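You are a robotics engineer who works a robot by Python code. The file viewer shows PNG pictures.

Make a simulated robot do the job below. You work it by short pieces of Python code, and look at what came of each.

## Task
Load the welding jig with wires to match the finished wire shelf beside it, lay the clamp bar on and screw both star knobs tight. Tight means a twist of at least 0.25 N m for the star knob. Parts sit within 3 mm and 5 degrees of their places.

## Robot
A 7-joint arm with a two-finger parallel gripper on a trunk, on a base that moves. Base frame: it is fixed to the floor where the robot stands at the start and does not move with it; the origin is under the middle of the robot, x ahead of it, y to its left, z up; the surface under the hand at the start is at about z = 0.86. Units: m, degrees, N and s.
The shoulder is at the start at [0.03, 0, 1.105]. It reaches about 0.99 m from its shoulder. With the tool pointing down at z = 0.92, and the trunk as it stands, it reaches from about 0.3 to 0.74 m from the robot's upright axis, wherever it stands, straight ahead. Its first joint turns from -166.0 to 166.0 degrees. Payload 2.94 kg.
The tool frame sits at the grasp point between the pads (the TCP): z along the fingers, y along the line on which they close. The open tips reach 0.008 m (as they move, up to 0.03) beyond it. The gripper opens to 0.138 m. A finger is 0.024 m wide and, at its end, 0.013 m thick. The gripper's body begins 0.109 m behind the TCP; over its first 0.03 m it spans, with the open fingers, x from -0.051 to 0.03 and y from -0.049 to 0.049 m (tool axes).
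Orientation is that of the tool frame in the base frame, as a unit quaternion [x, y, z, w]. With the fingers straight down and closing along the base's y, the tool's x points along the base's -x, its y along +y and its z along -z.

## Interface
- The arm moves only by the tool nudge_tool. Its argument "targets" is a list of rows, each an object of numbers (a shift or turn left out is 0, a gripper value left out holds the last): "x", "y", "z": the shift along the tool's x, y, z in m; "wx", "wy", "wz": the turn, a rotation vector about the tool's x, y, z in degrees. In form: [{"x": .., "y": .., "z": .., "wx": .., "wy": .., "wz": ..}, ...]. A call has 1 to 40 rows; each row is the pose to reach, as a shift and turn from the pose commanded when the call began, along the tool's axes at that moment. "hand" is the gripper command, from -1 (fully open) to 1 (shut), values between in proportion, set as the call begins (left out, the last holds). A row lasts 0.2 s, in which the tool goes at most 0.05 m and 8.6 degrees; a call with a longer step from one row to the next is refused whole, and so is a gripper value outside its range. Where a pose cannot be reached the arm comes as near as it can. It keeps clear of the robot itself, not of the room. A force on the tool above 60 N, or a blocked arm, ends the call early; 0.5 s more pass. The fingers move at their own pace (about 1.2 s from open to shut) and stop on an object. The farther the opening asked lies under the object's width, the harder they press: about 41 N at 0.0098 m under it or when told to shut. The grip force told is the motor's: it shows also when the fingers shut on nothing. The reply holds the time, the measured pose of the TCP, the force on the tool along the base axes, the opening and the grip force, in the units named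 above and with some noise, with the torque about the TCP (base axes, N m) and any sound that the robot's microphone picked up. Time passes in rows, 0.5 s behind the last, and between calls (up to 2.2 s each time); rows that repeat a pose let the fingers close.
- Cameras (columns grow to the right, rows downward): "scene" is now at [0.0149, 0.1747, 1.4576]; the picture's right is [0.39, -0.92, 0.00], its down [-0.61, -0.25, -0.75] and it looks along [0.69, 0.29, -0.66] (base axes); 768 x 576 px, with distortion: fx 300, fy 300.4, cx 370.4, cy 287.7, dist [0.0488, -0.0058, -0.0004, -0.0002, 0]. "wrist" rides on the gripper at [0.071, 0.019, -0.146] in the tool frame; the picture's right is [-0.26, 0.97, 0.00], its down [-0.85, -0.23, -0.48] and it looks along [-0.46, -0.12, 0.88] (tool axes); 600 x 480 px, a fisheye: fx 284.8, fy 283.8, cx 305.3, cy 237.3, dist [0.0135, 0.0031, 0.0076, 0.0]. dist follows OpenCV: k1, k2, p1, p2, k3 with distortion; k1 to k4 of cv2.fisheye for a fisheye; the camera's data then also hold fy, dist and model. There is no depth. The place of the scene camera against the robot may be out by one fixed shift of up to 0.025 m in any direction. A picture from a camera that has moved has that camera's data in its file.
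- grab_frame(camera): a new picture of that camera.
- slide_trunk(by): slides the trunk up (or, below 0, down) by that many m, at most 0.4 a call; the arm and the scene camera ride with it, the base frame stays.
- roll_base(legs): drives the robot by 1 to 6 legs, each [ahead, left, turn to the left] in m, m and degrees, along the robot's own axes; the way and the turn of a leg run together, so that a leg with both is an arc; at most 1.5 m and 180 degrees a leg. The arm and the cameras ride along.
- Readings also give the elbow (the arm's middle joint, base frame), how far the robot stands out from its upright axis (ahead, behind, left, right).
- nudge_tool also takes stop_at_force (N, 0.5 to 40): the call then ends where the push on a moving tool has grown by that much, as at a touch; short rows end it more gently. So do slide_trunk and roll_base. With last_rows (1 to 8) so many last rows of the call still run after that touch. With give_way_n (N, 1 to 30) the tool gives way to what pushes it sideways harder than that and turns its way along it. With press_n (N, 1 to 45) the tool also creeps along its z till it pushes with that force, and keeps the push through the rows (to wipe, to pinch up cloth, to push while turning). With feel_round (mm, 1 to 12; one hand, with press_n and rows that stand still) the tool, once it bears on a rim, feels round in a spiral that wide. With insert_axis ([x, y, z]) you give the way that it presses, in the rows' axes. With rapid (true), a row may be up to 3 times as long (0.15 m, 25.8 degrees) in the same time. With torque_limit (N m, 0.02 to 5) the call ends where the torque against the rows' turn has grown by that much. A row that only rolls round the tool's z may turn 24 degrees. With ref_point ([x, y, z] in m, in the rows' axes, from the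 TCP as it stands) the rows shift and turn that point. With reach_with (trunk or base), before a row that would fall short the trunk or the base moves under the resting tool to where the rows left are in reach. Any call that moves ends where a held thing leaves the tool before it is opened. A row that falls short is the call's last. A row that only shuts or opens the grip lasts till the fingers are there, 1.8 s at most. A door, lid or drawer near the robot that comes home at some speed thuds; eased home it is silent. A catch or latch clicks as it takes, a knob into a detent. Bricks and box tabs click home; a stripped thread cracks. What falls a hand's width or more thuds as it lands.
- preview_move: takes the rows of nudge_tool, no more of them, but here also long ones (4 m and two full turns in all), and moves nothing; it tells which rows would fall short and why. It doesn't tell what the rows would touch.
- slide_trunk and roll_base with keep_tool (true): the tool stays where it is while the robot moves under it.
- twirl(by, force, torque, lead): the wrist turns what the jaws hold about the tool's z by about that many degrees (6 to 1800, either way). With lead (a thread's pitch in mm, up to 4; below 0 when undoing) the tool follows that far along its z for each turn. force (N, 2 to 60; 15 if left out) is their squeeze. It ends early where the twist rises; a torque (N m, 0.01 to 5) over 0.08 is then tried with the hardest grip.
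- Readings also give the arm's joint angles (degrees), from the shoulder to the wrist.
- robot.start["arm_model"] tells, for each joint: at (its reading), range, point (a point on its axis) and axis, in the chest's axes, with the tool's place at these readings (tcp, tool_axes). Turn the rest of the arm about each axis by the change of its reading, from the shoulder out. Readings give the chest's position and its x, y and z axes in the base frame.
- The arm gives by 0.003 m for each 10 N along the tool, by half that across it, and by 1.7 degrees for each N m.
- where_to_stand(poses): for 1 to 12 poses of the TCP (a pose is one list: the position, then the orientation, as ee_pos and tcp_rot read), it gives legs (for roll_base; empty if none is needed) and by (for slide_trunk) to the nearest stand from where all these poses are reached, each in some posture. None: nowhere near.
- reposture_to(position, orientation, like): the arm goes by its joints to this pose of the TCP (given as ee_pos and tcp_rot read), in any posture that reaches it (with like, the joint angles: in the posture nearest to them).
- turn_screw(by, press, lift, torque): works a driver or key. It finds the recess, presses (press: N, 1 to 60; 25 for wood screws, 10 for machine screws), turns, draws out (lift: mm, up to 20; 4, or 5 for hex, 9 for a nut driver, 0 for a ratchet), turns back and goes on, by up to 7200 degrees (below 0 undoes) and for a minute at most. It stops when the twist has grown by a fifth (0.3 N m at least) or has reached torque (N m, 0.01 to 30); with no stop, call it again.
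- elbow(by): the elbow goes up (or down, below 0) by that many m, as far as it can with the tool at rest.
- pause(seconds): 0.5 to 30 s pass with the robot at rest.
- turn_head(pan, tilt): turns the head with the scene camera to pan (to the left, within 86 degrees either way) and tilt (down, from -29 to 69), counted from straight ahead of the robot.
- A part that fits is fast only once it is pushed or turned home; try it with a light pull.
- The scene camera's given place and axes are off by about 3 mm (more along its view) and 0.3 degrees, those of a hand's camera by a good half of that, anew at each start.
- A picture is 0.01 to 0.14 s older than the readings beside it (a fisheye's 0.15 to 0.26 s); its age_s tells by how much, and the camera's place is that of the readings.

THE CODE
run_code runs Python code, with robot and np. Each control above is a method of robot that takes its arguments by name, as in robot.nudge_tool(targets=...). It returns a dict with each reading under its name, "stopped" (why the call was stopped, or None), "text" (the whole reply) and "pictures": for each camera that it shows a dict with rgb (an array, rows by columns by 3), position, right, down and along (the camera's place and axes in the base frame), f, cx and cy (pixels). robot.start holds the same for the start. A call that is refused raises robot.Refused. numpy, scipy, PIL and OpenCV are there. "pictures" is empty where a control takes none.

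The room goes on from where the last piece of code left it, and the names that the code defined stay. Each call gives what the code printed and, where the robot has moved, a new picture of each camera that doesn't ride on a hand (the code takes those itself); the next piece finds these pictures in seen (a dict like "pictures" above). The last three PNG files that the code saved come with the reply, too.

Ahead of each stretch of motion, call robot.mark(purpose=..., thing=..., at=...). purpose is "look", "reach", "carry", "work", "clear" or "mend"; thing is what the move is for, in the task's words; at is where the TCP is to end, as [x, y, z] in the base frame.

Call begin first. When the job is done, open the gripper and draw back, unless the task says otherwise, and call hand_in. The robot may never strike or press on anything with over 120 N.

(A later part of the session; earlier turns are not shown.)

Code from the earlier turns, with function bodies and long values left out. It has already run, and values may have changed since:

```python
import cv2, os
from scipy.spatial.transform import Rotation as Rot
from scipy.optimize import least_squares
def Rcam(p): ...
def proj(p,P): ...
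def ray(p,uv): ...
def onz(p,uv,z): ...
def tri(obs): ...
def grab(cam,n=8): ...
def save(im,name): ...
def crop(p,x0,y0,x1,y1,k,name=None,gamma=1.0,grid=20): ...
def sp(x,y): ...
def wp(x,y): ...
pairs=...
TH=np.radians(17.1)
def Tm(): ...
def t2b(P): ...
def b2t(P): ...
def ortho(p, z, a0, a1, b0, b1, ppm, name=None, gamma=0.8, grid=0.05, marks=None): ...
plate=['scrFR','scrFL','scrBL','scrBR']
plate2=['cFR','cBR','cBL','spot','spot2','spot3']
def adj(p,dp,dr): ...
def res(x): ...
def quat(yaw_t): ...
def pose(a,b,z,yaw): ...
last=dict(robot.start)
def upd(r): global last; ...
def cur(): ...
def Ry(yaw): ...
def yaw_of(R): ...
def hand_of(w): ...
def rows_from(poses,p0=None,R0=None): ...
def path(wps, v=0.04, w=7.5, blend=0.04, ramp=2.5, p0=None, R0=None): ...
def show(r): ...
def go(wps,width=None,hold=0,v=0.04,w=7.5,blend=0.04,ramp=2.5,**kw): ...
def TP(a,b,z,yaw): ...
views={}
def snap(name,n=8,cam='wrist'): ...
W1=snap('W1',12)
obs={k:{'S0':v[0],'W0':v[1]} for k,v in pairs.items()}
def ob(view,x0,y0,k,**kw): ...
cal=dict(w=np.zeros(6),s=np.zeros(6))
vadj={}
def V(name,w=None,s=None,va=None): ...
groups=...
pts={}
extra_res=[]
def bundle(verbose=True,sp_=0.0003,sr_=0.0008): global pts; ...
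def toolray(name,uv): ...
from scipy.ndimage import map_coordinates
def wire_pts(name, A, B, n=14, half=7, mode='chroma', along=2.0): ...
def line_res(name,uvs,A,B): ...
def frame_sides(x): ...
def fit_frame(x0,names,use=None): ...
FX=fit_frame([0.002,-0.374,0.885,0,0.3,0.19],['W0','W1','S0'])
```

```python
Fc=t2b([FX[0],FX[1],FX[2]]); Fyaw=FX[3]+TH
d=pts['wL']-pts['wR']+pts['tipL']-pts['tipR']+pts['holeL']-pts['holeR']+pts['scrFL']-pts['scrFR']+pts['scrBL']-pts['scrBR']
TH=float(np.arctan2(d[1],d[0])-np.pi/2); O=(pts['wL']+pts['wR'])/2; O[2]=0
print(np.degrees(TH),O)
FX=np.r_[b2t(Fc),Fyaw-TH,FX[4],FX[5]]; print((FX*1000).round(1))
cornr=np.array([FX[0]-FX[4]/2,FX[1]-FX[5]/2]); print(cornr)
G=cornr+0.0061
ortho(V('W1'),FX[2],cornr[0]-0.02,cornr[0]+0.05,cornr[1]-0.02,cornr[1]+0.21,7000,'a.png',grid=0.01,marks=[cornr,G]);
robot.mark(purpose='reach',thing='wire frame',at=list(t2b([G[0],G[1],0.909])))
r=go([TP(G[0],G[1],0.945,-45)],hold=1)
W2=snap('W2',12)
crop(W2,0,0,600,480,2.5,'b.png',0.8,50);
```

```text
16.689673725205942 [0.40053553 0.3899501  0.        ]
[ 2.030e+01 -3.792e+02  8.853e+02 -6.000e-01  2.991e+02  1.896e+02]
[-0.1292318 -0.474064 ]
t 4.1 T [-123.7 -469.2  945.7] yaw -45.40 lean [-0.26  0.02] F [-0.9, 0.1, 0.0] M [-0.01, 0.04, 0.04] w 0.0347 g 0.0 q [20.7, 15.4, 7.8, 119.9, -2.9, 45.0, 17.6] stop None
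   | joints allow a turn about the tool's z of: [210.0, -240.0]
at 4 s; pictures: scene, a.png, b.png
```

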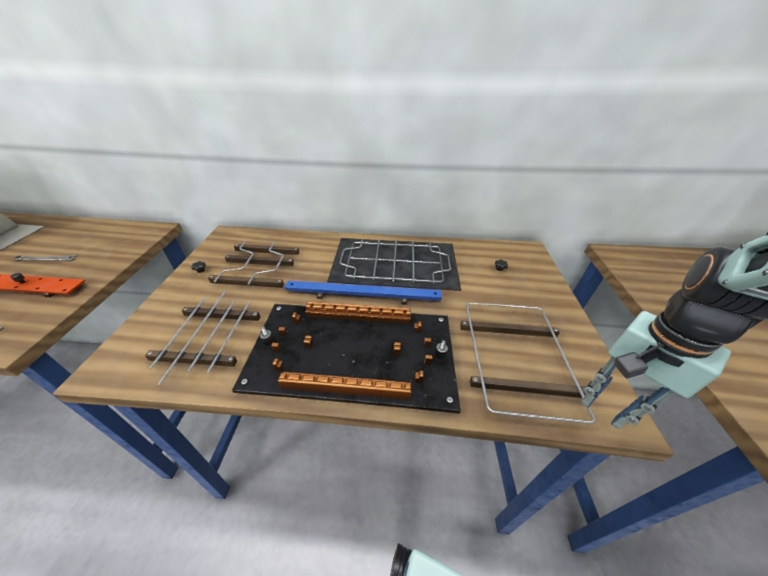

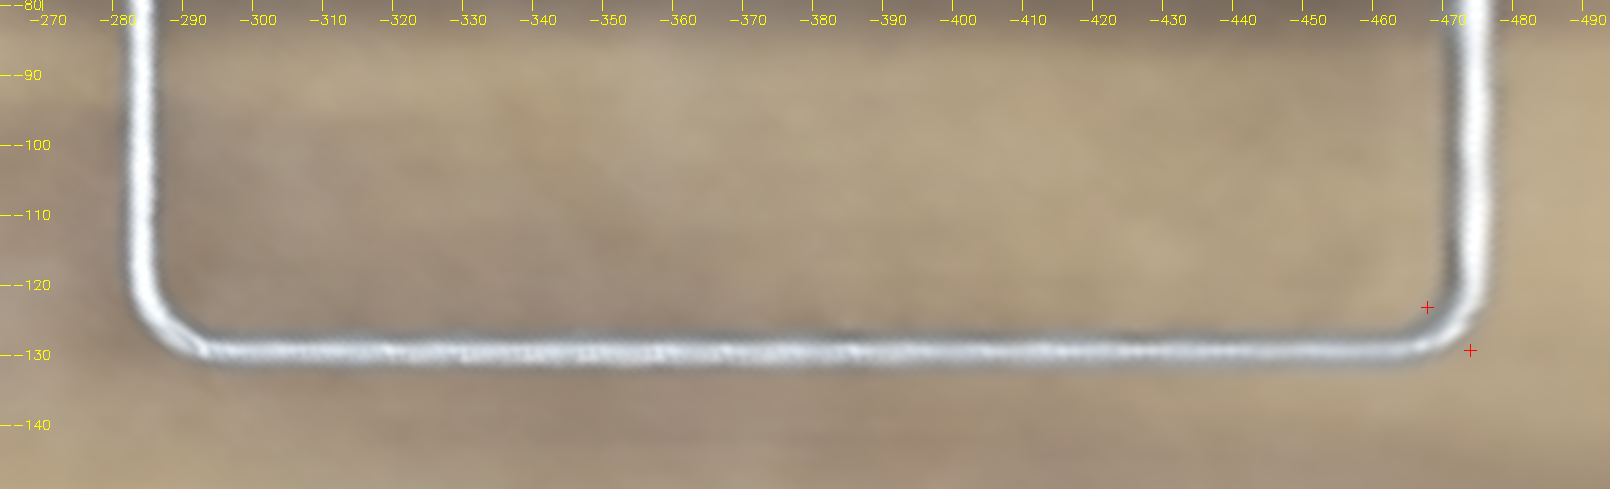

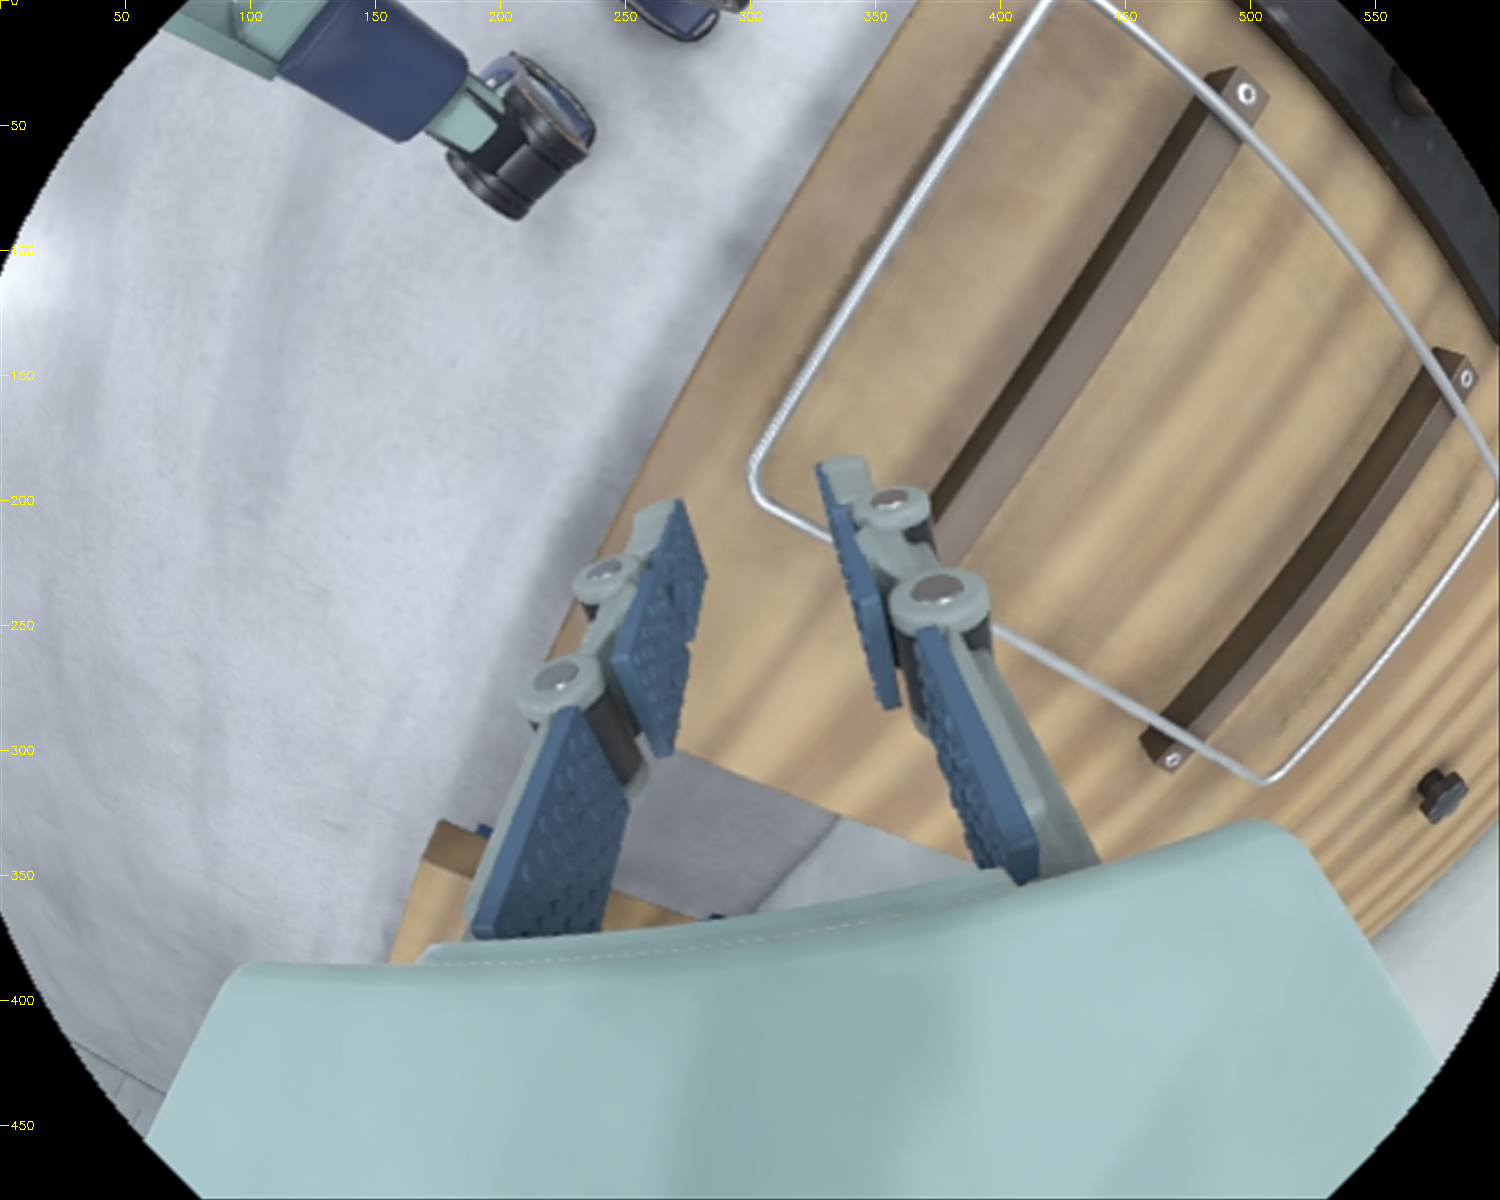

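```python
for nm in ('W0','W1','W2'):
    p=views[nm]; print(nm,p['Rt'].inv().apply(p['position']-p['tcp']).round(4),(Rcam(p)@p['Rt'].as_matrix()).round(4).tolist())
def blob(name,uv,r=4,sign=1):
    im=views[name]['rgb'].mean(-1)*sign; u=np.array(uv,float)
    for i in range(6):
        g=np.arange(-r,r+0.01,0.25); X,Y=np.meshgrid(g,g); m=X**2+Y**2<=r*r
        v=map_coordinates(im,[u[1]+Y,u[0]+X],order=1,mode='nearest'); ring=m&(X**2+Y**2>(r-1)**2)
        bg=np.median(v[ring]); w=np.clip((v-bg)/(v[m].max()-bg),0.2,0.55)-0.2; w*=m
        u=u+np.array([(w*X).sum(),(w*Y).sum()])/w.sum()
    return tuple(u)
obs['fs1']['W2']=blob('W2',(1246/2.5,93/2.5),7); obs['fs3']['W2']=blob('W2',(1466/2.5,378/2.5),5)
obs['fs4']={'W2':blob('W2',(1173/2.5,760/2.5),5),'W0':blob('W0',(520/2,523/2),3),'S0':blob('S0',(556,330),3)}
obs['fs1']['W1']=blob('W1',obs['fs1']['W1'],6); obs['fs2']['W1']=blob('W1',obs['fs2']['W1'],5)
print({k:obs[k] for k in ('fs1','fs2','fs3','fs4')})
groups[6].append('fs4')
bundle(['fs1','fs2','fs3','fs4','wR','wL','cFR'])
FX=fit_frame(FX,['W0','W1','W2']); print((FX*1000).round(1))
cornr=np.array([FX[0]-FX[4]/2,FX[1]-FX[5]/2]); print(cornr)
G=cornr+0.0061
ortho(V('W2'),FX[2],cornr[0]-0.02,cornr[0]+0.04,cornr[1]-0.02,cornr[1]+0.06,15000,'a.png',grid=0.005,marks=[cornr,G]);
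print(last['ee_pos'],last['tcp_rot'])
r=robot.preview_move(targets=[dict(z=0.0)]); print(r['text'])
```

```text
W0 [ 0.0701  0.0184 -0.1458] [[-0.263, 0.9648, 0.0008], [-0.8481, -0.2307, -0.477], [-0.4601, -0.1261, 0.8789]]
W1 [ 0.0698  0.0193 -0.1458] [[-0.2627, 0.9649, 0.0045], [-0.8498, -0.2292, -0.4746], [-0.4569, -0.1286, 0.8802]]
W2 [ 0.071   0.0178 -0.1467] [[-0.2609, 0.9654, -0.0015], [-0.8495, -0.2304, -0.4746], [-0.4585, -0.1225, 0.8802]]
{'fs1': {'W1': (np.float64(313.1551714791517), np.float64(157.29652111521824)), 'W0': (309.4, 138.4), 'W2': (np.float64(498.2433987626668), np.float64(37.35705743818442))}, 'fs2': {'W1': (np.float64(166.2786453207735), np.float64(261.88642240114245)), 'W0': (211.5, 202.0)}, 'fs3': {'S0': (464.5, 322.6666666666667), 'W0': (354.2, 212.0), 'W2': (np.float64(586.4027891195083), np.float64(151.21451312086117))}, 'fs4': {'W2': (np.float64(469.2107207807221), np.float64(303.95109792231904)), 'W0': (np.float64(259.77072445574424), np.float64(262.89113908717803)), 'S0': (np.float64(555.6945305935315), np.float64(329.25949988713893))}}
cost 33.3 w [-0.64 -0.04 -0.09 -1.81 -1.21 -2.32] sd [1.33 1.19 1.49 1.67 1.73 2.73] s [-7.6  7.2  4.   0.5  3.   5.2]
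S0 rms 0.19 [-0.    0.   -0.    0.04  0.   -0.13] [('VRf', [-0.1, 0.9])]
W0 rms 0.22 [ 0.05  0.08 -0.04  0.56 -0.2   0.17] [('fs2', [0.6, -0.9])]
W1 rms 0.14 [-0.04 -0.04  0.07 -0.3   0.12  0.04] []
W2 rms 0.02 [-0.01 -0.04 -0.03 -0.08  0.05 -0.07] []
fs1 [ -59.  -272.1  878.8] [1.5 1.3 1.8]
fs2 [ -59.4 -486.4  878.7] [1.9 1.7 1.8]
fs3 [ 101.7 -272.2  878.8] [1.9 1.6 1.8]
fs4 [ 101.6 -489.4  878.9] [2.2 1.7 1.8]
wR [ 5.000e-01 -2.049e+02  9.024e+02] [1.6 1.4 2.2]
wL [4.000e-01 2.045e+02 9.024e+02] [2.1 2.2 2.2]
cFR [-127.5 -234.   873.2] [1.4 1.2 1.9]
W0 near 14 res 0.09 width mm 6.6
W0 far 14 res 0.04 width mm 6.7
W0 left 14 res 0.06 width mm 7.1
W0 right 14 res 0.04 width mm 7.5
W1 near 14 res 0.06 width mm 5.3
W1 far 11 res 0.93 width mm 5.5
W1 left 8 res -0.02 width mm 5.4
W1 right 8 res 0.90 width mm 5.8
W2 near 14 res -0.09 width mm 5.2
W2 far 14 res -0.18 width mm 5.9
W2 left 13 res -0.08 width mm 5.4
W2 right 10 res -0.13 width mm 5.6
[ 2.130e+01 -3.808e+02  8.822e+02 -4.000e-01  3.008e+02  1.910e+02]
[-0.12913935 -0.47634166]
[0.4168, -0.095, 0.9457] [0.248, 0.969, -0.001, -0.002]
every row is in reach
at 4 s; pictures: scene, a.png
```

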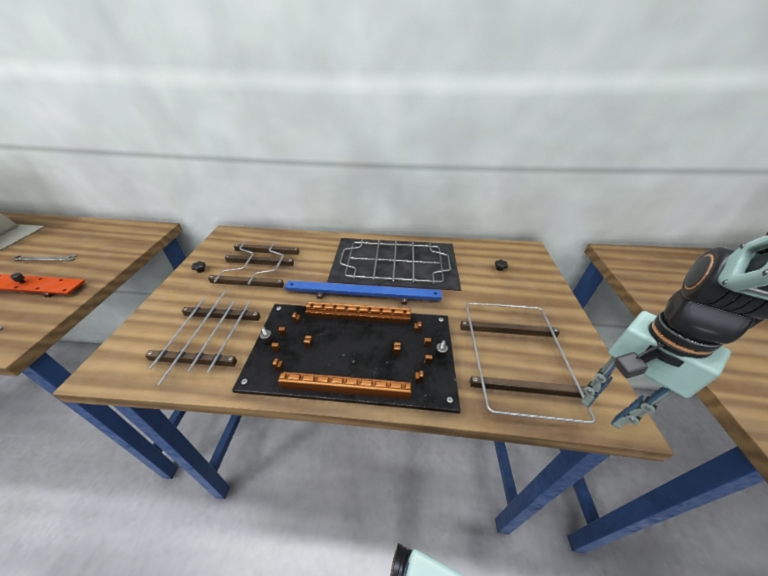

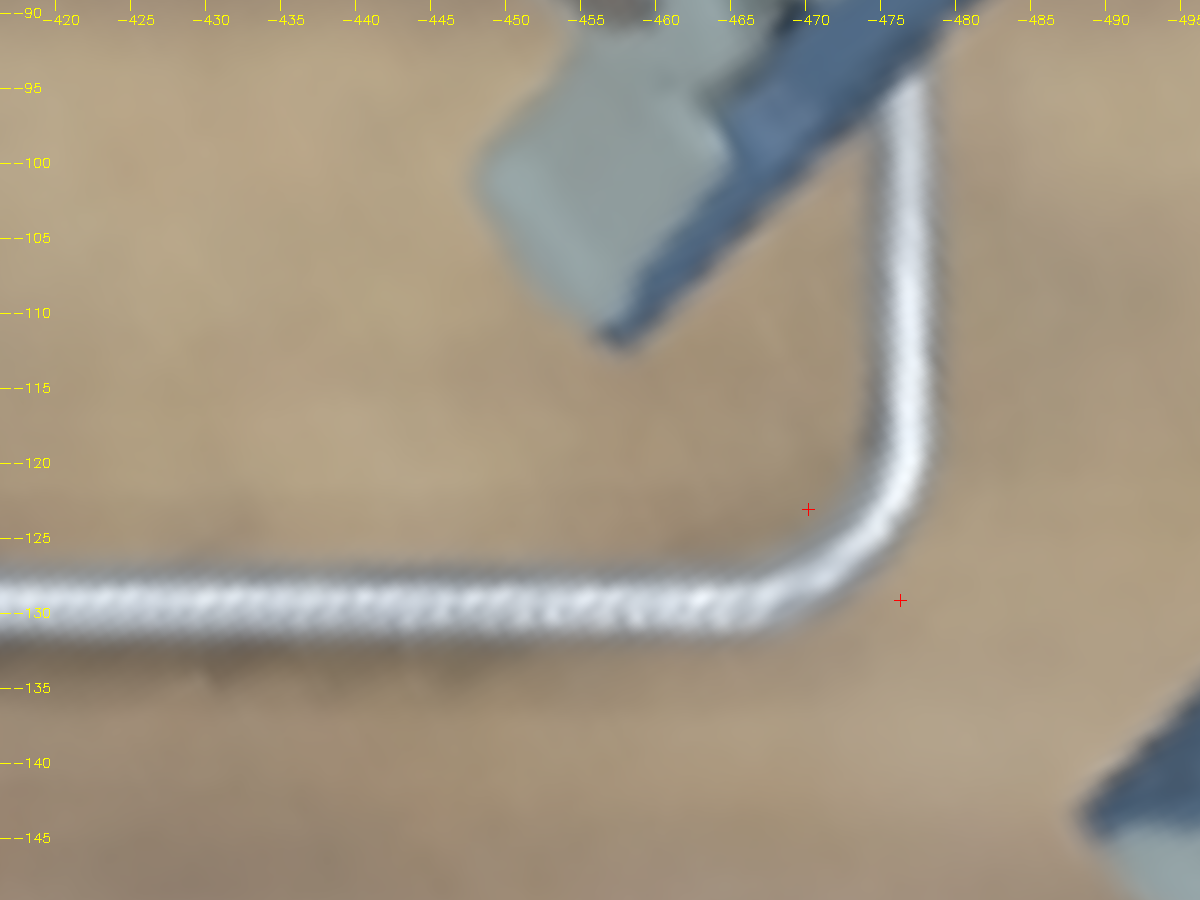

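```python
obs['fs2']['W1']=(411/2.5,662/2.5)
rs=[]
for i in range(2):
    r=upd(robot.pause(seconds=0.5)); p=snap('W2_%d'%i,6)
    sh,_=cv2.phaseCorrelate(views['W2']['rgb'][20:180,330:520].mean(-1).astype(np.float64),p['rgb'][20:180,330:520].mean(-1).astype(np.float64))
    print(r['ee_pos'],r['tcp_rot'],r['force'],r['ft_torque'],r['chest position'],r['robot x, y, heading'],p['position'],p['right'],p['along'],np.round(sh,2))
p=views['W2']; print(p['position'],p['right'],p['along'])
bundle(['fs1','fs2','fs3','fs4','wR','wL','cFR'])
FX=fit_frame(FX,['W0','W1','W2']); print((FX*1000).round(1))
```

```text
[0.4167, -0.0947, 0.946] [0.248, 0.969, -0.002, -0.002] [0.3, 0.2, -0.3] [-0.01, 0.0, 0.0] [-0.0002, 0.0009, 1.1051] [-0.0017, -0.0006, -0.0] [ 0.3615 -0.0433  1.0926] [ 0.6932  0.7208 -0.0045] [ 0.339  -0.3315 -0.8804] [ 1.08 -0.81]
[0.4167, -0.0946, 0.946] [0.248, 0.969, -0.002, -0.002] [0.9, -0.9, 0.2] [-0.01, 0.02, 0.03] [-0.0002, 0.0009, 1.1051] [-0.0017, -0.0006, -0.0] [ 0.3615 -0.0432  1.0926] [ 0.6931  0.7208 -0.0044] [ 0.3391 -0.3314 -0.8804] [ 1.04 -0.76]
[ 0.3637 -0.0451  1.0926] [ 0.6926  0.7213 -0.0022] [ 0.3394 -0.3285 -0.8814]
cost 26.8 w [ 0.63 -0.8  -0.08 -3.93 -0.72 -2.55] sd [1.31 1.25 1.49 1.68 1.71 2.8 ] s [-7.4  7.7  2.3  0.3  2.   5.5]
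S0 rms 0.19 [-0.    0.   -0.    0.05  0.01 -0.11] [('VRf', [-0.1, 0.9])]
W0 rms 0.17 [ 0.07 -0.02  0.08 -0.14 -0.29  0.16] []
W1 rms 0.11 [-0.03 -0.05 -0.2   0.18  0.19 -0.04] []
W2 rms 0.06 [-0.04  0.07  0.11  0.17 -0.06  0.04] []
fs1 [ -60.7 -271.7  880.4] [1.4 1.3 1.8]
fs2 [ -60.2 -487.9  880.5] [1.7 1.6 1.8]
fs3 [  99.4 -271.8  880.5] [1.8 1.7 1.8]
fs4 [  99.  -488.   880.5] [2.1 1.8 1.8]
wR [  -1.  -204.7  902.6] [1.6 1.5 2.2]
wL [-9.000e-01  2.052e+02  9.026e+02] [2.  2.2 2.2]
cFR [-128.9 -233.7  873.4] [1.4 1.2 1.9]
W0 near 14 res 0.04 width mm 6.6
W0 far 14 res 0.00 width mm 6.6
W0 left 14 res 0.15 width mm 7.2
W0 right 14 res 0.12 width mm 7.5
W1 near 14 res 0.14 width mm 5.3
W1 far 11 res 0.34 width mm 5.5
W1 left 8 res -0.13 width mm 5.4
W1 right 8 res 0.22 width mm 5.8
W2 near 14 res -0.13 width mm 5.2
W2 far 14 res -0.24 width mm 5.9
W2 left 13 res -0.10 width mm 5.4
W2 right 10 res -0.21 width mm 5.6
[ 1.950e+01 -3.799e+02  8.835e+02 -2.000e-01  2.999e+02  1.904e+02]
at 5 s; pictures: scene
```

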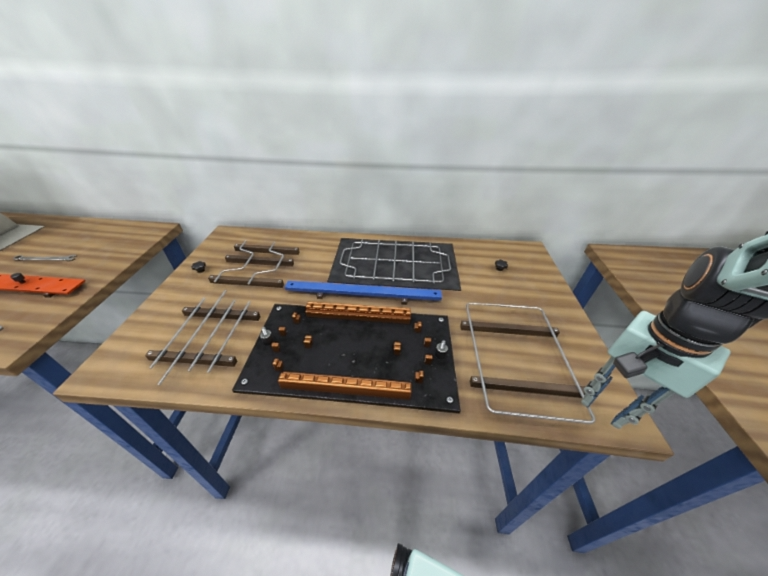

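```python
for nm in ('W2','W2_0','W2_1'):
    p=views[nm]; print(nm,p['Rt'].inv().apply(p['position']-p['tcp']).round(4),(Rcam(p)@p['Rt'].as_matrix()).round(4).tolist(),p['age_s'],p['sd'])
    for k,r_ in (('fs1',7),('fs3',5),('fs4',5)):
        print('  ',k,np.round(blob(nm,obs[k]['W2'],r_),2),proj(V(nm),pts[k]).round(2))
a=crop(views['W2'],240,160,380,260,6); b=crop(views['W2_1'],240,160,380,260,6)
save(np.hstack([a,b]),'a.png')
d=views['W2_1']['rgb']-views['W2']['rgb']; save(cv2.resize(128+3*d,None,fx=2,fy=2),'b.png')
```

```text
W2 [ 0.071   0.0178 -0.1467] [[-0.2609, 0.9654, -0.0015], [-0.8495, -0.2304, -0.4746], [-0.4585, -0.1225, 0.8802]] 0.211 5.9120893478393555
   fs1 [498.24  37.36] [498.3   37.24]
   fs3 [586.4  151.21] [586.4  151.22]
   fs4 [469.21 303.95] [469.21 304.03]
W2_0 [ 0.0735  0.0178 -0.1465] [[-0.2617, 0.9651, -0.001], [-0.8489, -0.2307, -0.4755], [-0.4591, -0.1236, 0.8797]] 0.22 5.009461879730225
   fs1 [499.78  35.26] [499.33  39.88]
   fs3 [588.5  149.84] [586.91 153.4 ]
   fs4 [471.47 303.84] [469.34 305.47]
W2_1 [ 0.0735  0.0178 -0.1465] [[-0.2616, 0.9652, -0.0011], [-0.849, -0.2306, -0.4755], [-0.4592, -0.1235, 0.8797]] 0.228 3.325739622116089
   fs1 [499.71  35.56] [499.24  39.95]
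   fs3 [588.43 150.07] [586.82 153.47]
   fs4 [471.03 303.6 ] [469.23 305.52]
at 5 s; pictures: a.png, b.png
```

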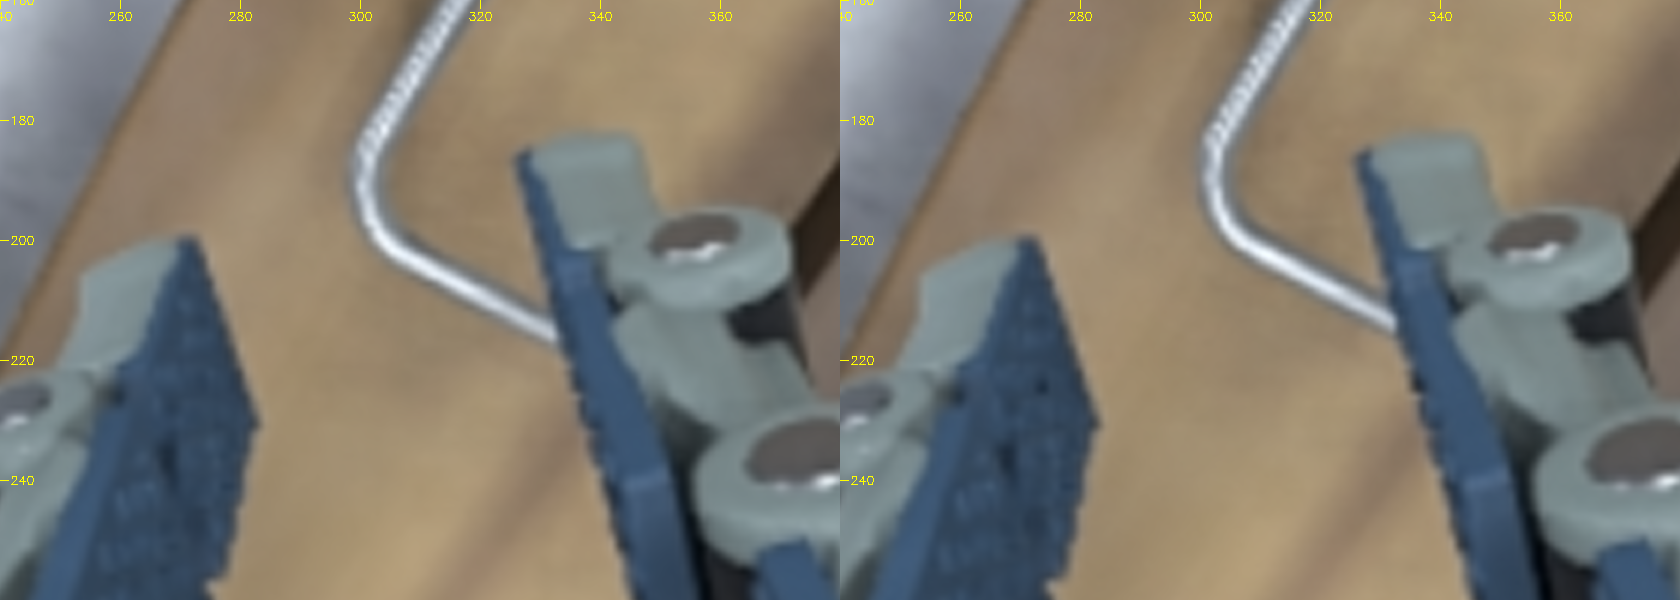

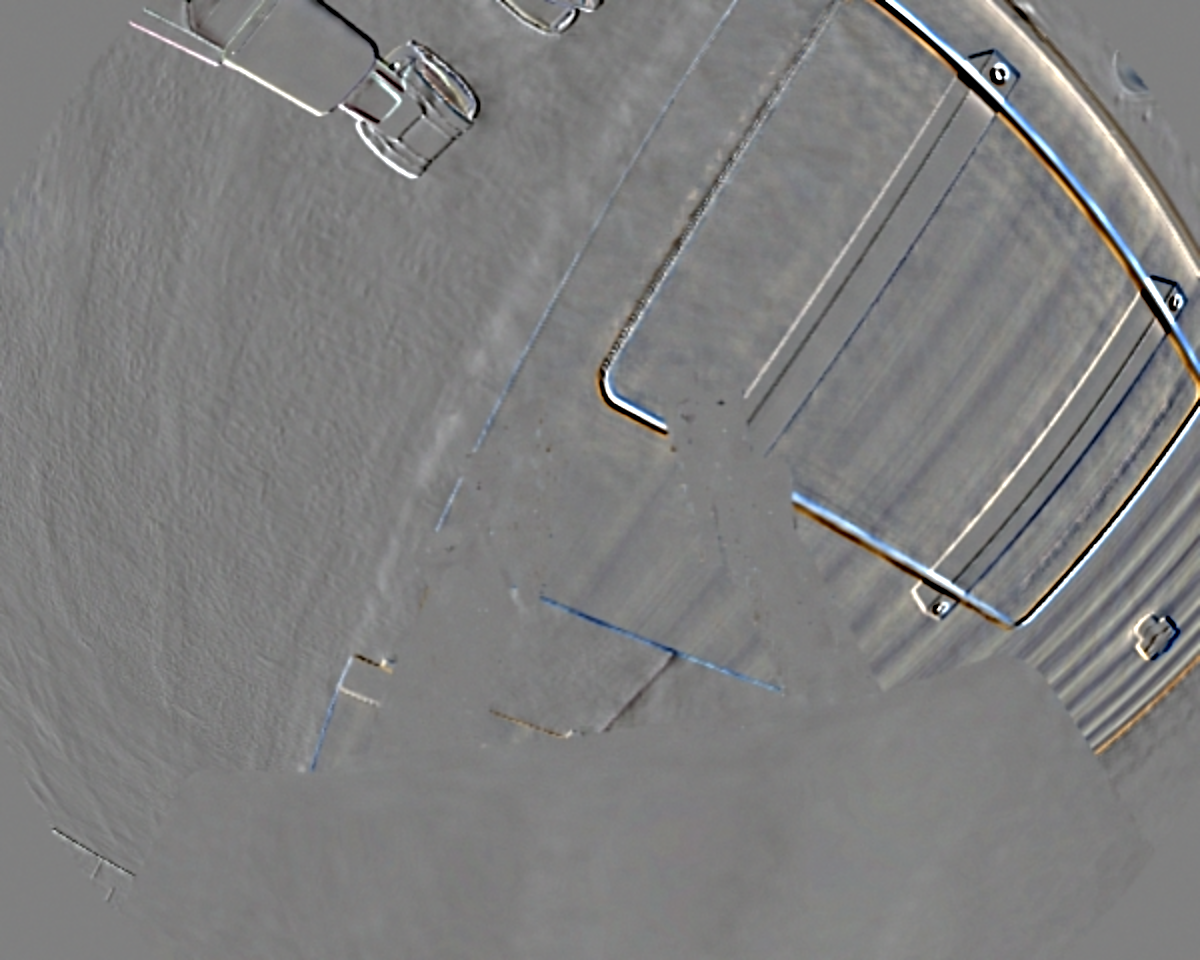

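```python
g=robot.grab_frame(camera='wrist'); print(g['text'],g['taken']); p=g['pictures']['wrist']; print({k:v for k,v in p.items() if k!='rgb'})
print(last['text'])
AM=robot.start['arm_model']
def fk(q,chest=None,Rc=None):
    R=Rot.identity(); t=np.zeros(3)
    for i in range(7):
        ax=np.array(AM['axis'][i]); ax=ax/np.linalg.norm(ax); pt=np.array(AM['point'][i]); Ri=Rot.from_rotvec(ax*np.radians(q[i]-AM['at'][i]))
        t=t+R.apply(pt-Ri.apply(pt)); R=R*Ri
    P=R.apply(AM['tcp'])+t; Rt=R*Rot.from_matrix(np.array(AM['tool_axes']).T)
    if chest is None: chest=np.array(last['chest position']); Rc=Rot.from_matrix(np.array(last['chest axes']).T)
    return Rc.apply(P)+chest,Rc*Rt
for q in ([5.0,13.4,21.5,113.5,-5.9,54.0,22.0],[20.7,15.4,7.8,119.9,-2.9,45.0,17.6],last['joint angles']):
    P,R=fk(q); print(q,P.round(4),R.as_quat().round(4))
print(views['W1']['tcp'],views['W1']['Rt'].as_quat())
# true motion between the pictures, from the pixels
def relpose(n1,n2,zs=0.865):
    a=views[n1]['rgb'].mean(-1).astype(np.uint8); b=views[n2]['rgb'].mean(-1).astype(np.uint8)
    return a,b
a,b=relpose('W2','W2_1')
P0=np.array([[498.2,37.4],[586.4,151.2],[469.2,304],[576,318],[302,195],[507,313],[176,329],[206,86],[163,56],[276,15],[336,326],[272,300]],np.float32)
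P1,st,_=cv2.calcOpticalFlowPyrLK(a,b,P0.reshape(-1,1,2),None,winSize=(15,15),maxLevel=1)
print(np.c_[P0,P1.reshape(-1,2)-P0].round(2))
```

```text
taken 
{'position': array([ 0.3615, -0.0432,  1.0926]), 'right': array([ 0.6931,  0.7208, -0.0044]), 'down': array([ 0.636 , -0.6087,  0.4741]), 'along': array([ 0.3391, -0.3314, -0.8804]), 'f': 284.8, 'cx': 305.3, 'cy': 237.3, 'fy': 283.8, 'dist': array([0.0135, 0.0031, 0.0076, 0.    ]), 'model': 'fisheye', 'age_s': 0.228}
clock: 5.1
ee_pos: [0.4167, -0.0946, 0.946]
tcp_rot: [0.248, 0.969, -0.002, -0.002]
force: [0.9, -0.9, 0.2]
mean force: [-0.44, 0.22, 0.27]
ft_torque: [-0.01, 0.02, 0.03]
gripper_width: 0.0347
grip_force: 0.0
joint angles: [20.6, 15.4, 7.8, 120.0, -3.1, 45.0, 17.8]
elbow: [0.1522, -0.0403, 1.4453]
trunk travel left (down, up): [-0.325, 0.129]
robot x, y, heading: [-0.0017, -0.0006, -0.0]
stands out: [0.469, 0.283, 0.283, 0.283]
chest position: [-0.0002, 0.0009, 1.1051]
chest axes: [[1.0, 0.0, 0.0], [0.0, 1.0, 0.0], [0.0, 0.0, 1.0]]
head pan, tilt: [22.7, 41.3]
[5.0, 13.4, 21.5, 113.5, -5.9, 54.0, 22.0] [0.4328 0.102  0.9985] [0.0224 0.9997 0.0012 0.001 ]
[20.7, 15.4, 7.8, 119.9, -2.9, 45.0, 17.6] [ 0.4166 -0.0938  0.9472] [ 0.248   0.9688  0.     -0.0011]
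[20.6, 15.4, 7.8, 120.0, -3.1, 45.0, 17.8] [ 0.4158 -0.0936  0.9468] [ 0.2476  0.9689 -0.0012 -0.0019]
[0.4329 0.1007 0.9988] [0.02299383 0.99973161 0.00199946 0.00199946]
[[ 4.982e+02  3.740e+01  1.520e+00 -1.820e+00]
 [ 5.864e+02  1.512e+02  2.020e+00 -1.160e+00]
 [ 4.692e+02  3.040e+02  1.710e+00 -3.900e-01]
 [ 5.760e+02  3.180e+02  1.790e+00 -1.400e-01]
 [ 3.020e+02  1.950e+02  1.390e+00 -1.330e+00]
 [ 5.070e+02  3.130e+02  1.750e+00 -2.900e-01]
 [ 1.760e+02  3.290e+02  7.000e-01 -4.200e-01]
 [ 2.060e+02  8.600e+01  9.600e-01 -4.900e-01]
 [ 1.630e+02  5.600e+01  1.010e+00 -5.300e-01]
 [ 2.760e+02  1.500e+01  9.000e-01 -2.200e-01]
 [ 3.360e+02  3.260e+02  1.760e+00 -3.300e-01]
 [ 2.720e+02  3.000e+02  2.200e-01 -3.200e-01]]
at 5 s; pictures: none, as the robot has not moved
```

```python
p=V('W2'); zs=np.array([0.88,0.88,0.88,0.885,0.883,0.883,0.865,0.45,0.65,0.03,0.865,0.865]); use=[0,1,2,3,4,5,6,7,8,9]
X=np.array([onz(p,P0[i],zs[i]) for i in use]); U=P1.reshape(-1,2)[use]
s=least_squares(lambda x:(proj(adj(p,x[:3],x[3:]),X)-U).ravel(),np.zeros(6),x_scale=0.001); print('true',(s.x*1000).round(2),s.fun.round(2))
a,b=views['W2'],views['W2_1']
print('given',((b['position']-a['position'])*1000).round(2),(Rot.from_matrix(Rcam(b).T@Rcam(a)).as_rotvec()*1000).round(2))
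m=np.array([0.071,0.019,-0.146])
print('from tcp',((b['tcp']+b['Rt'].apply(m)-a['tcp']-a['Rt'].apply(m))*1000).round(2),((b['Rt']*a['Rt'].inv()).as_rotvec()*1000).round(2))
for nm in ('S0','S1'): print(views[nm]['position'],views[nm]['along'])
print(seen['scene']['position'],seen['scene']['along'])
```

```text
true [ 0.94 -1.09 -0.53 -2.17  2.84 -1.65] [ 0.05  0.1  -0.09  0.03  0.08 -0.04  0.05 -0.03 -0.12 -0.    0.07 -0.04
  0.   -0.    0.05  0.07 -0.08 -0.11  0.06  0.  ]
given [-2.2  1.9 -0. ] [-2.99  0.06 -0.73]
from tcp [-0.03  0.68  0.23] [-1.94  0.5   0.  ]
[0.0149 0.1747 1.4576] [ 0.6927  0.2896 -0.6605]
[0.0148 0.1747 1.4576] [ 0.6927  0.2896 -0.6605]
[0.0149 0.1747 1.4576] [ 0.6927  0.2896 -0.6605]
at 5 s; pictures: none, as the robot has not moved
```

```python
Mp=np.array([0.071,0.0185,-0.146]); 
MR=Rot.concatenate([Rot.from_matrix(Rcam(views[n])@views[n]['Rt'].as_matrix()) for n in ('W0','W1','W2','W2_1')]).mean().as_matrix()
def fixpose(p):
    if p['model']!='fisheye' or 'given' in p: return
    p['given']=(p['position'].copy(),Rcam(p).copy())
    p['position']=p['tcp']+p['Rt'].apply(Mp); p['right'],p['down'],p['along']=MR@p['Rt'].as_matrix().T
for p in views.values(): fixpose(p)
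_snap=snap
def snap(name,n=10,cam='wrist'):
    p=_snap(name,n,cam); fixpose(p); return p
views['W1']['loose']=4
for k,r_ in (('fs1',7),('fs3',5),('fs4',5)):
    obs[k]['W2_1']=blob('W2_1',obs[k].pop('W2'),r_)
vadj={}
bundle(['fs1','fs2','fs3','fs4','wR','wL','cFR','ledFR','pR1'],sp_=0.0004,sr_=0.001)
FX=fit_frame(FX,['W0','W1','W2_1']); print((FX*1000).round(1))
def toolcam():
    p=dict(views['W0']); p['position']=Mp+cal['w'][:3]; p['right'],p['down'],p['along']=MR@Rot.from_rotvec(cal['w'][3:]).as_matrix().T; return p
def overlay(name,x0,y0,x1,y1,k,segs=(),tool_segs=(),out=None,gamma=0.8,dots=()):
    o=crop(views[name],x0,y0,x1,y1,k,None,gamma,10 if k>5 else 20)
    for cam,ss,col in ((V(name),segs,(255,0,0)),(toolcam(),tool_segs,(0,255,0))):
        for A,B in ss:
            uv=(proj(cam,np.linspace(A,B,12))-[x0,y0])*k
            cv2.polylines(o,[np.round(uv*16).astype(np.int32)],False,col,1,cv2.LINE_AA,4)
    for P in dots:
        uv=(proj(V(name),P)-[x0,y0])*k; cv2.drawMarker(o,tuple(int(round(c)) for c in uv),(255,0,255),cv2.MARKER_CROSS,10,1)
    if out: save(o,out)
    return o
def padsegs(w,zt):
    S=[]
    for sg in (-1,1):
        c=[np.array([x,sg*w/2,z]) for x,z in ((0.012,zt),(-0.012,zt),(-0.012,zt-0.03),(0.012,zt-0.03))]
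        S+=[(c[i],c[(i+1)%4]) for i in range(4)]+[(c[0],c[0]+[0,sg*0.013,0])]
    return S
overlay('W2_1',240,170,370,270,12,frame_sides(FX).values(),padsegs(0.0347,0.029),'a.png',0.7);
```

```text
cost 25.9 w [-0.76 -1.   -0.06 -2.34 -1.66 -3.  ] sd [1.45 1.42 1.49 1.95 2.08 3.06] s [-6.6  8.1  2.3  0.6  0.8  4. ]
S0 rms 0.18 [-0.    0.   -0.01  0.09  0.01 -0.12] [('VRf', [-0.1, 1.0])]
W0 rms 0.17 [ 0.15  0.05 -0.02  0.24 -0.52  0.51] []
W1 rms 0.11 [-0.02  0.13 -0.93  0.33  2.15  0.68] []
W2_1 rms 0.08 [-0.15 -0.06  0.08  0.08  0.18 -0.26] []
fs1 [ -60.5 -271.9  880.7] [1.7 1.5 1.9]
fs2 [ -59.6 -487.5  880.8] [1.9 1.8 1.9]
fs3 [  99.4 -271.7  880.8] [2.1 1.9 1.9]
fs4 [  99.8 -487.6  880.9] [2.4 1.9 1.9]
wR [-9.000e-01 -2.048e+02  9.023e+02] [1.9 1.7 2.6]
wL [ -1.5 205.1 902.3] [2.4 2.9 2.6]
cFR [-128.6 -234.1  873.3] [1.6 1.5 2.5]
ledFR [ -89.6 -136.5  895.4] [1.7 1.7 2.8]
pR1 [ -24.7 -175.2  897.2] [1.8 1.7 2.5]
W0 near 14 res -0.07 width mm 6.6
W0 far 14 res 0.04 width mm 6.6
W0 left 14 res 0.17 width mm 7.2
W0 right 14 res 0.38 width mm 7.5
W1 near 14 res 0.08 width mm 5.2
W1 far 11 res 0.18 width mm 5.5
W1 left 8 res -0.11 width mm 5.3
W1 right 8 res 0.00 width mm 5.7
W2_1 near 14 res -0.03 width mm 5.2
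W2_1 far 14 res -0.24 width mm 5.8
W2_1 left 12 res -0.10 width mm 5.2
W2_1 right 11 res -0.14 width mm 5.6
[  19.9 -379.7  884.     0.9  299.3  189.7]
at 5 s; pictures: a.png
```

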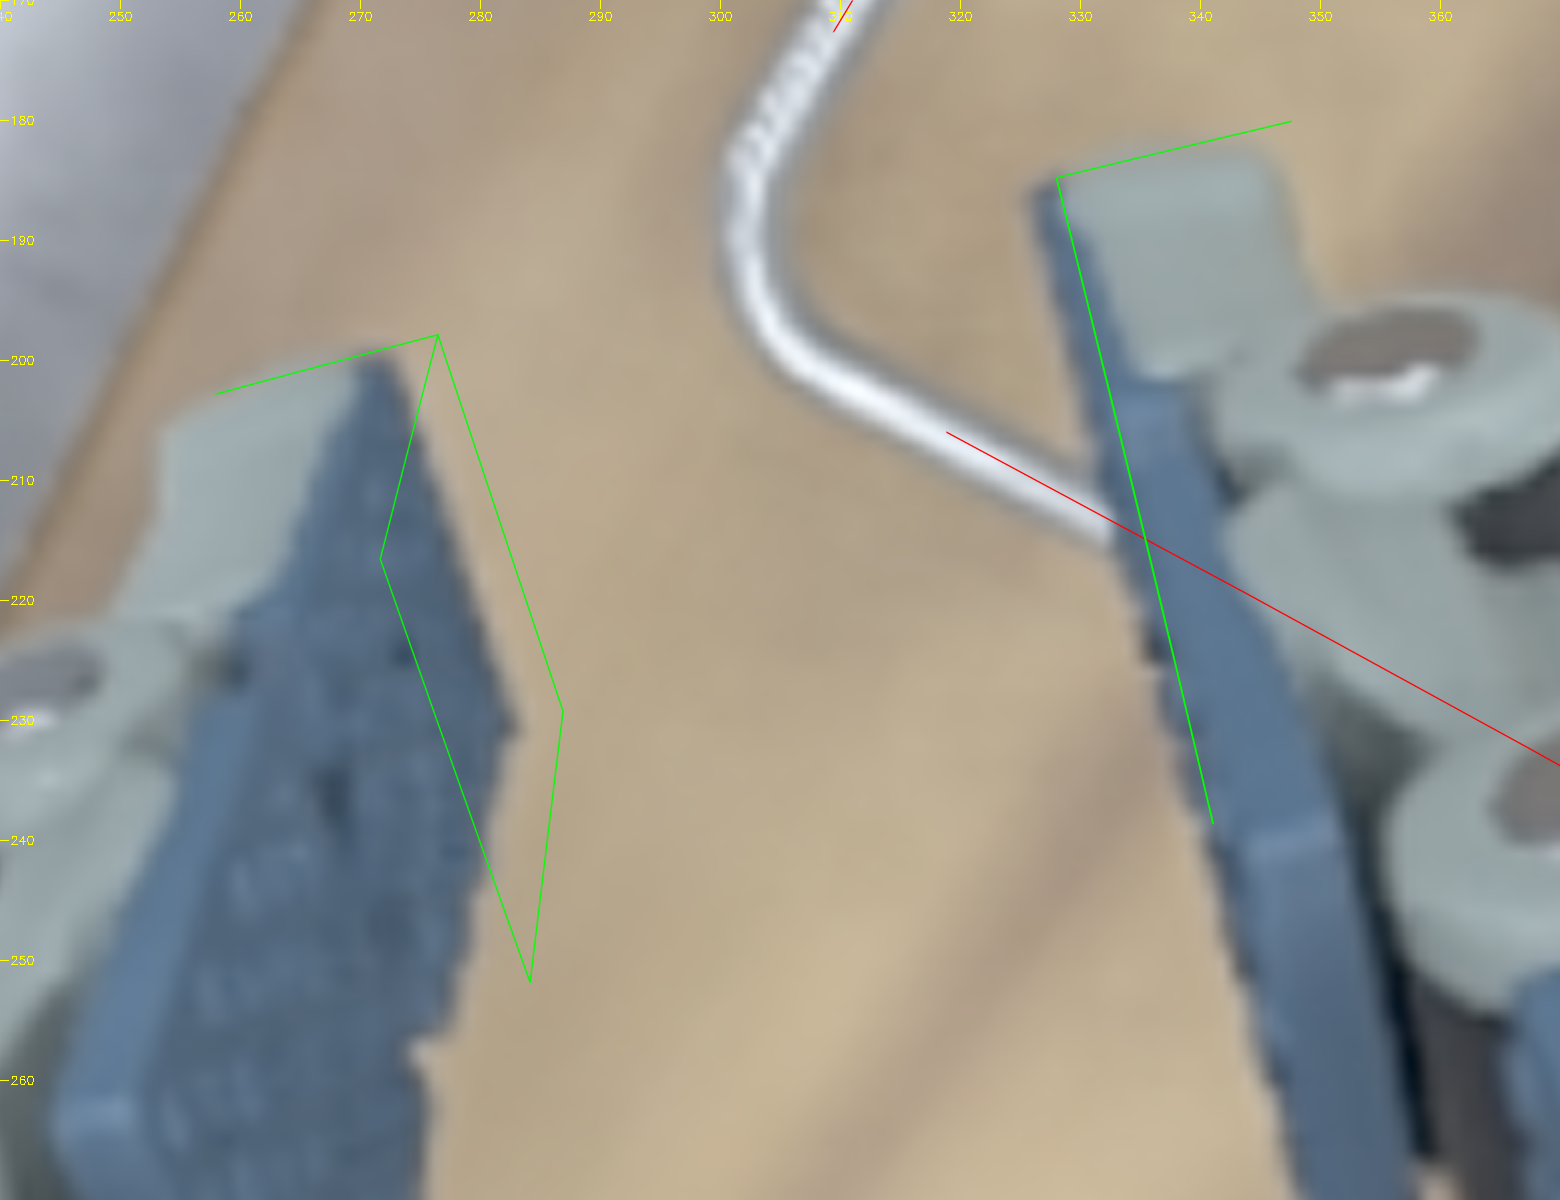

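```python
tipobs=[((272.7,199.2),np.array([0.012,-0.0178,0.029])),((283.3,231.0),np.array([-0.012,-0.0178,0.029])),((325.6,185.4),np.array([0.012,0.0178,0.029]))]
def toolcam(w=None):
    w=cal['w'] if w is None else w
    p=dict(views['W0']); p['position']=Mp+w[:3]; p['right'],p['down'],p['along']=MR@Rot.from_rotvec(w[3:]).as_matrix().T; return p
def bundle(verbose=True,sp_=0.0004,sr_=0.001):
    global pts
    ks=[k for k in obs if len(obs[k])>=2]; vs=sorted({v for k in ks for v in obs[k]})
    X=np.array([pts[k] if k in pts else tri([(V(v),uv) for v,uv in obs[k].items()])[0] for k in ks]); ki={k:i for i,k in enumerate(ks)}
    per={v:([ki[k] for k in ks if v in obs[k]],np.array([obs[k][v] for k in ks if v in obs[k]])) for v in vs}
    n=12+6*len(vs); TU=np.array([t[0] for t in tipobs]); TX=np.array([t[1] for t in tipobs])
    def f(x,det=False):
        P=x[n:].reshape(-1,3); r=[]; D={}
        for i,v in enumerate(vs):
            va=x[12+6*i:18+6*i]; e=proj(V(v,x[:6],x[6:12],va),P[per[v][0]])-per[v][1]; D[v]=e
            r.append(e.ravel()/0.3); r.append(va[:3]/(sp_*views[v].get('loose',1))); r.append(va[3:]/(sr_*views[v].get('loose',1)))
        for g in groups:
            z=np.array([P[ki[k],2] for k in g if k in ki])
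            if len(z)>1: r.append((z-z.mean())/0.0003)
        r+= [x[:3]/0.0015,x[3:6]/0.003,x[6:9]/0.015,x[9:12]/0.005]
        r.append((proj(toolcam(x[:6]),TX)-TU).ravel()/0.6)
        for fn in extra_res: r.append(np.atleast_1d(fn({k:P[i] for k,i in ki.items()})))
        return D if det else np.concatenate(r)
    x0=np.r_[cal['w'],cal['s'],np.concatenate([vadj.get(v,np.zeros(6)) for v in vs]),X.ravel()]
    s=least_squares(f,x0,x_scale=0.001,loss='soft_l1',f_scale=1.5,max_nfev=30)
    x=s.x; cal['w']=x[:6].copy(); cal['s']=x[6:12].copy()
    for i,v in enumerate(vs): vadj[v]=x[12+6*i:18+6*i].copy()
    pts.update({k:x[n:].reshape(-1,3)[i].copy() for k,i in ki.items()})
    cov=np.linalg.inv(s.jac.T@s.jac); sd=np.sqrt(np.diag(cov))
    print('cost',round(s.cost,1),'w',(cal['w']*1000).round(2),'sd',(sd[:6]*1000).round(2),'s',(cal['s']*1000).round(1),'tips',(proj(toolcam(),TX)-TU).round(1).tolist())
    for v,e in f(x,True).items():
        bad=[(ks[per[v][0][i]],e[i].round(1).tolist()) for i in range(len(e)) if np.abs(e[i]).max()>0.8]
        print(v,'n',len(e),'rms %.2f'%np.sqrt((e**2).mean()),(vadj[v]*1000).round(2),bad)
    if verbose:
        for k in (ks if verbose is True else verbose): print(k,(b2t(pts[k])*1000).round(1),(sd[n+3*ki[k]:n+3*ki[k]+3]*1000).round(1))
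np.set_printoptions(suppress=True,linewidth=160)
bundle(['fs1','fs2','wR','wL','cFR','ledFR','pR1'])
FX=fit_frame(FX,['W0','W1','W2_1']); print((FX*1000).round(1))
Rf=Rot.from_euler('z',FX[3]); cornr=(FX[:3]+Rf.apply([-FX[4]/2,-FX[5]/2,0]))[:2]; G=cornr+0.0063; print(cornr,G)
```

```text
cost 27.6 w [-0.66  0.86  0.79 -2.62 -2.18 -4.58] sd [0.63 0.46 1.23 1.89 2.12 3.07] s [-7.9  8.5  3.2  1.  -0.2  2.9] tips [[0.1, -0.0], [0.0, -0.5], [0.1, 0.3]]
S0 n 28 rms 0.18 [-0.    0.   -0.01  0.1  -0.   -0.07] [('VRf', [-0.1, 1.0])]
W0 n 38 rms 0.17 [ 0.25  0.01  0.01  0.09 -0.89  0.47] []
W1 n 30 rms 0.11 [ 0.25  0.12 -0.95  0.25  2.03  0.63] []
W2_1 n 3 rms 0.10 [-0.27 -0.02  0.05  0.12  0.38 -0.16] []
fs1 [ -59.5 -270.1  879.7] [0.9 0.7 1.7]
fs2 [ -58.3 -485.9  879.8] [1.  1.1 1.8]
wR [   0.1 -203.   901.5] [1.3 0.9 2.5]
wL [ -1.2 207.1 901.5] [2.1 2.6 2.5]
cFR [-127.7 -232.4  872.4] [0.9 0.7 2.4]
ledFR [ -88.8 -134.7  894.5] [1.1 1.1 2.6]
pR1 [ -23.9 -173.3  896.4] [1.2 0.9 2.4]
W0 near 14 res -0.09 width mm 6.6
W0 far 14 res 0.02 width mm 6.6
W0 left 14 res 0.16 width mm 7.2
W0 right 14 res 0.35 width mm 7.5
W1 near 14 res 0.06 width mm 5.2
W1 far 11 res 0.20 width mm 5.5
W1 left 8 res -0.13 width mm 5.3
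W1 right 8 res -0.04 width mm 5.7
W2_1 near 14 res -0.00 width mm 5.1
W2_1 far 14 res -0.21 width mm 5.9
W2_1 left 12 res -0.06 width mm 5.2
W2_1 right 11 res -0.12 width mm 5.6
[  21.2 -377.9  883.     2.5  299.6  189.9]
[-0.12837665 -0.47319881] [-0.12207665 -0.46689881]
at 5 s; pictures: none, as the robot has not moved
```

```python
r=go([TP(G[0],G[1],0.9055,-45+np.degrees(FX[3]))],hold=2,v=0.02,ramp=1.5)
W3=snap('W3')
overlay('W3',240,150,370,270,11,frame_sides(FX).values(),padsegs(0.0356,0.029),'a.png',0.7,dots=[t2b([G[0],G[1],FX[2]])]);
F3=fit_frame(FX,['W2_1','W1','W3']); print((F3*1000).round(1))
p=views['W3']; print(p['Rt'].inv().apply(p['given'][0]-p['tcp']).round(4),(Rot.from_matrix(p['given'][1].T@Rcam(p)).as_rotvec()*1000).round(1))
```

```text
t 6.4 T [-121.9 -465.4  906.8] yaw -44.82 lean [0.22 0.14] F [-0.4, -0.7, -0.3] M [0.0, 0.01, 0.01] w 0.0347 g 0.1 q [19.8, 19.9, 7.5, 122.0, -3.9, 38.3, 18.4] stop None
   | mean force: [0.37, -0.16, 0.04]
   | joints allow a turn about the tool's z of: [210.0, -240.0]
W2_1 near 14 res 0.04 width mm 5.2
W2_1 far 14 res -0.23 width mm 5.9
W2_1 left 13 res 0.07 width mm 5.2
W2_1 right 11 res -0.07 width mm 5.6
W1 near 14 res 0.07 width mm 5.2
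W1 far 11 res 0.14 width mm 5.5
W1 left 7 res 0.03 width mm 5.3
W1 right 8 res -0.02 width mm 5.7
W3 near 13 res -0.10 width mm 5.0
W3 far 10 res 1.12 width mm 5.6
W3 left 8 res -1.20 width mm 5.1
W3 right 7 res 0.06 width mm 5.3
[  21.3 -377.8  882.9    2.8  299.8  190. ]
[ 0.0715  0.0186 -0.1465] [-2.2  0.3 -0.1]
at 6 s; pictures: scene, a.png
```

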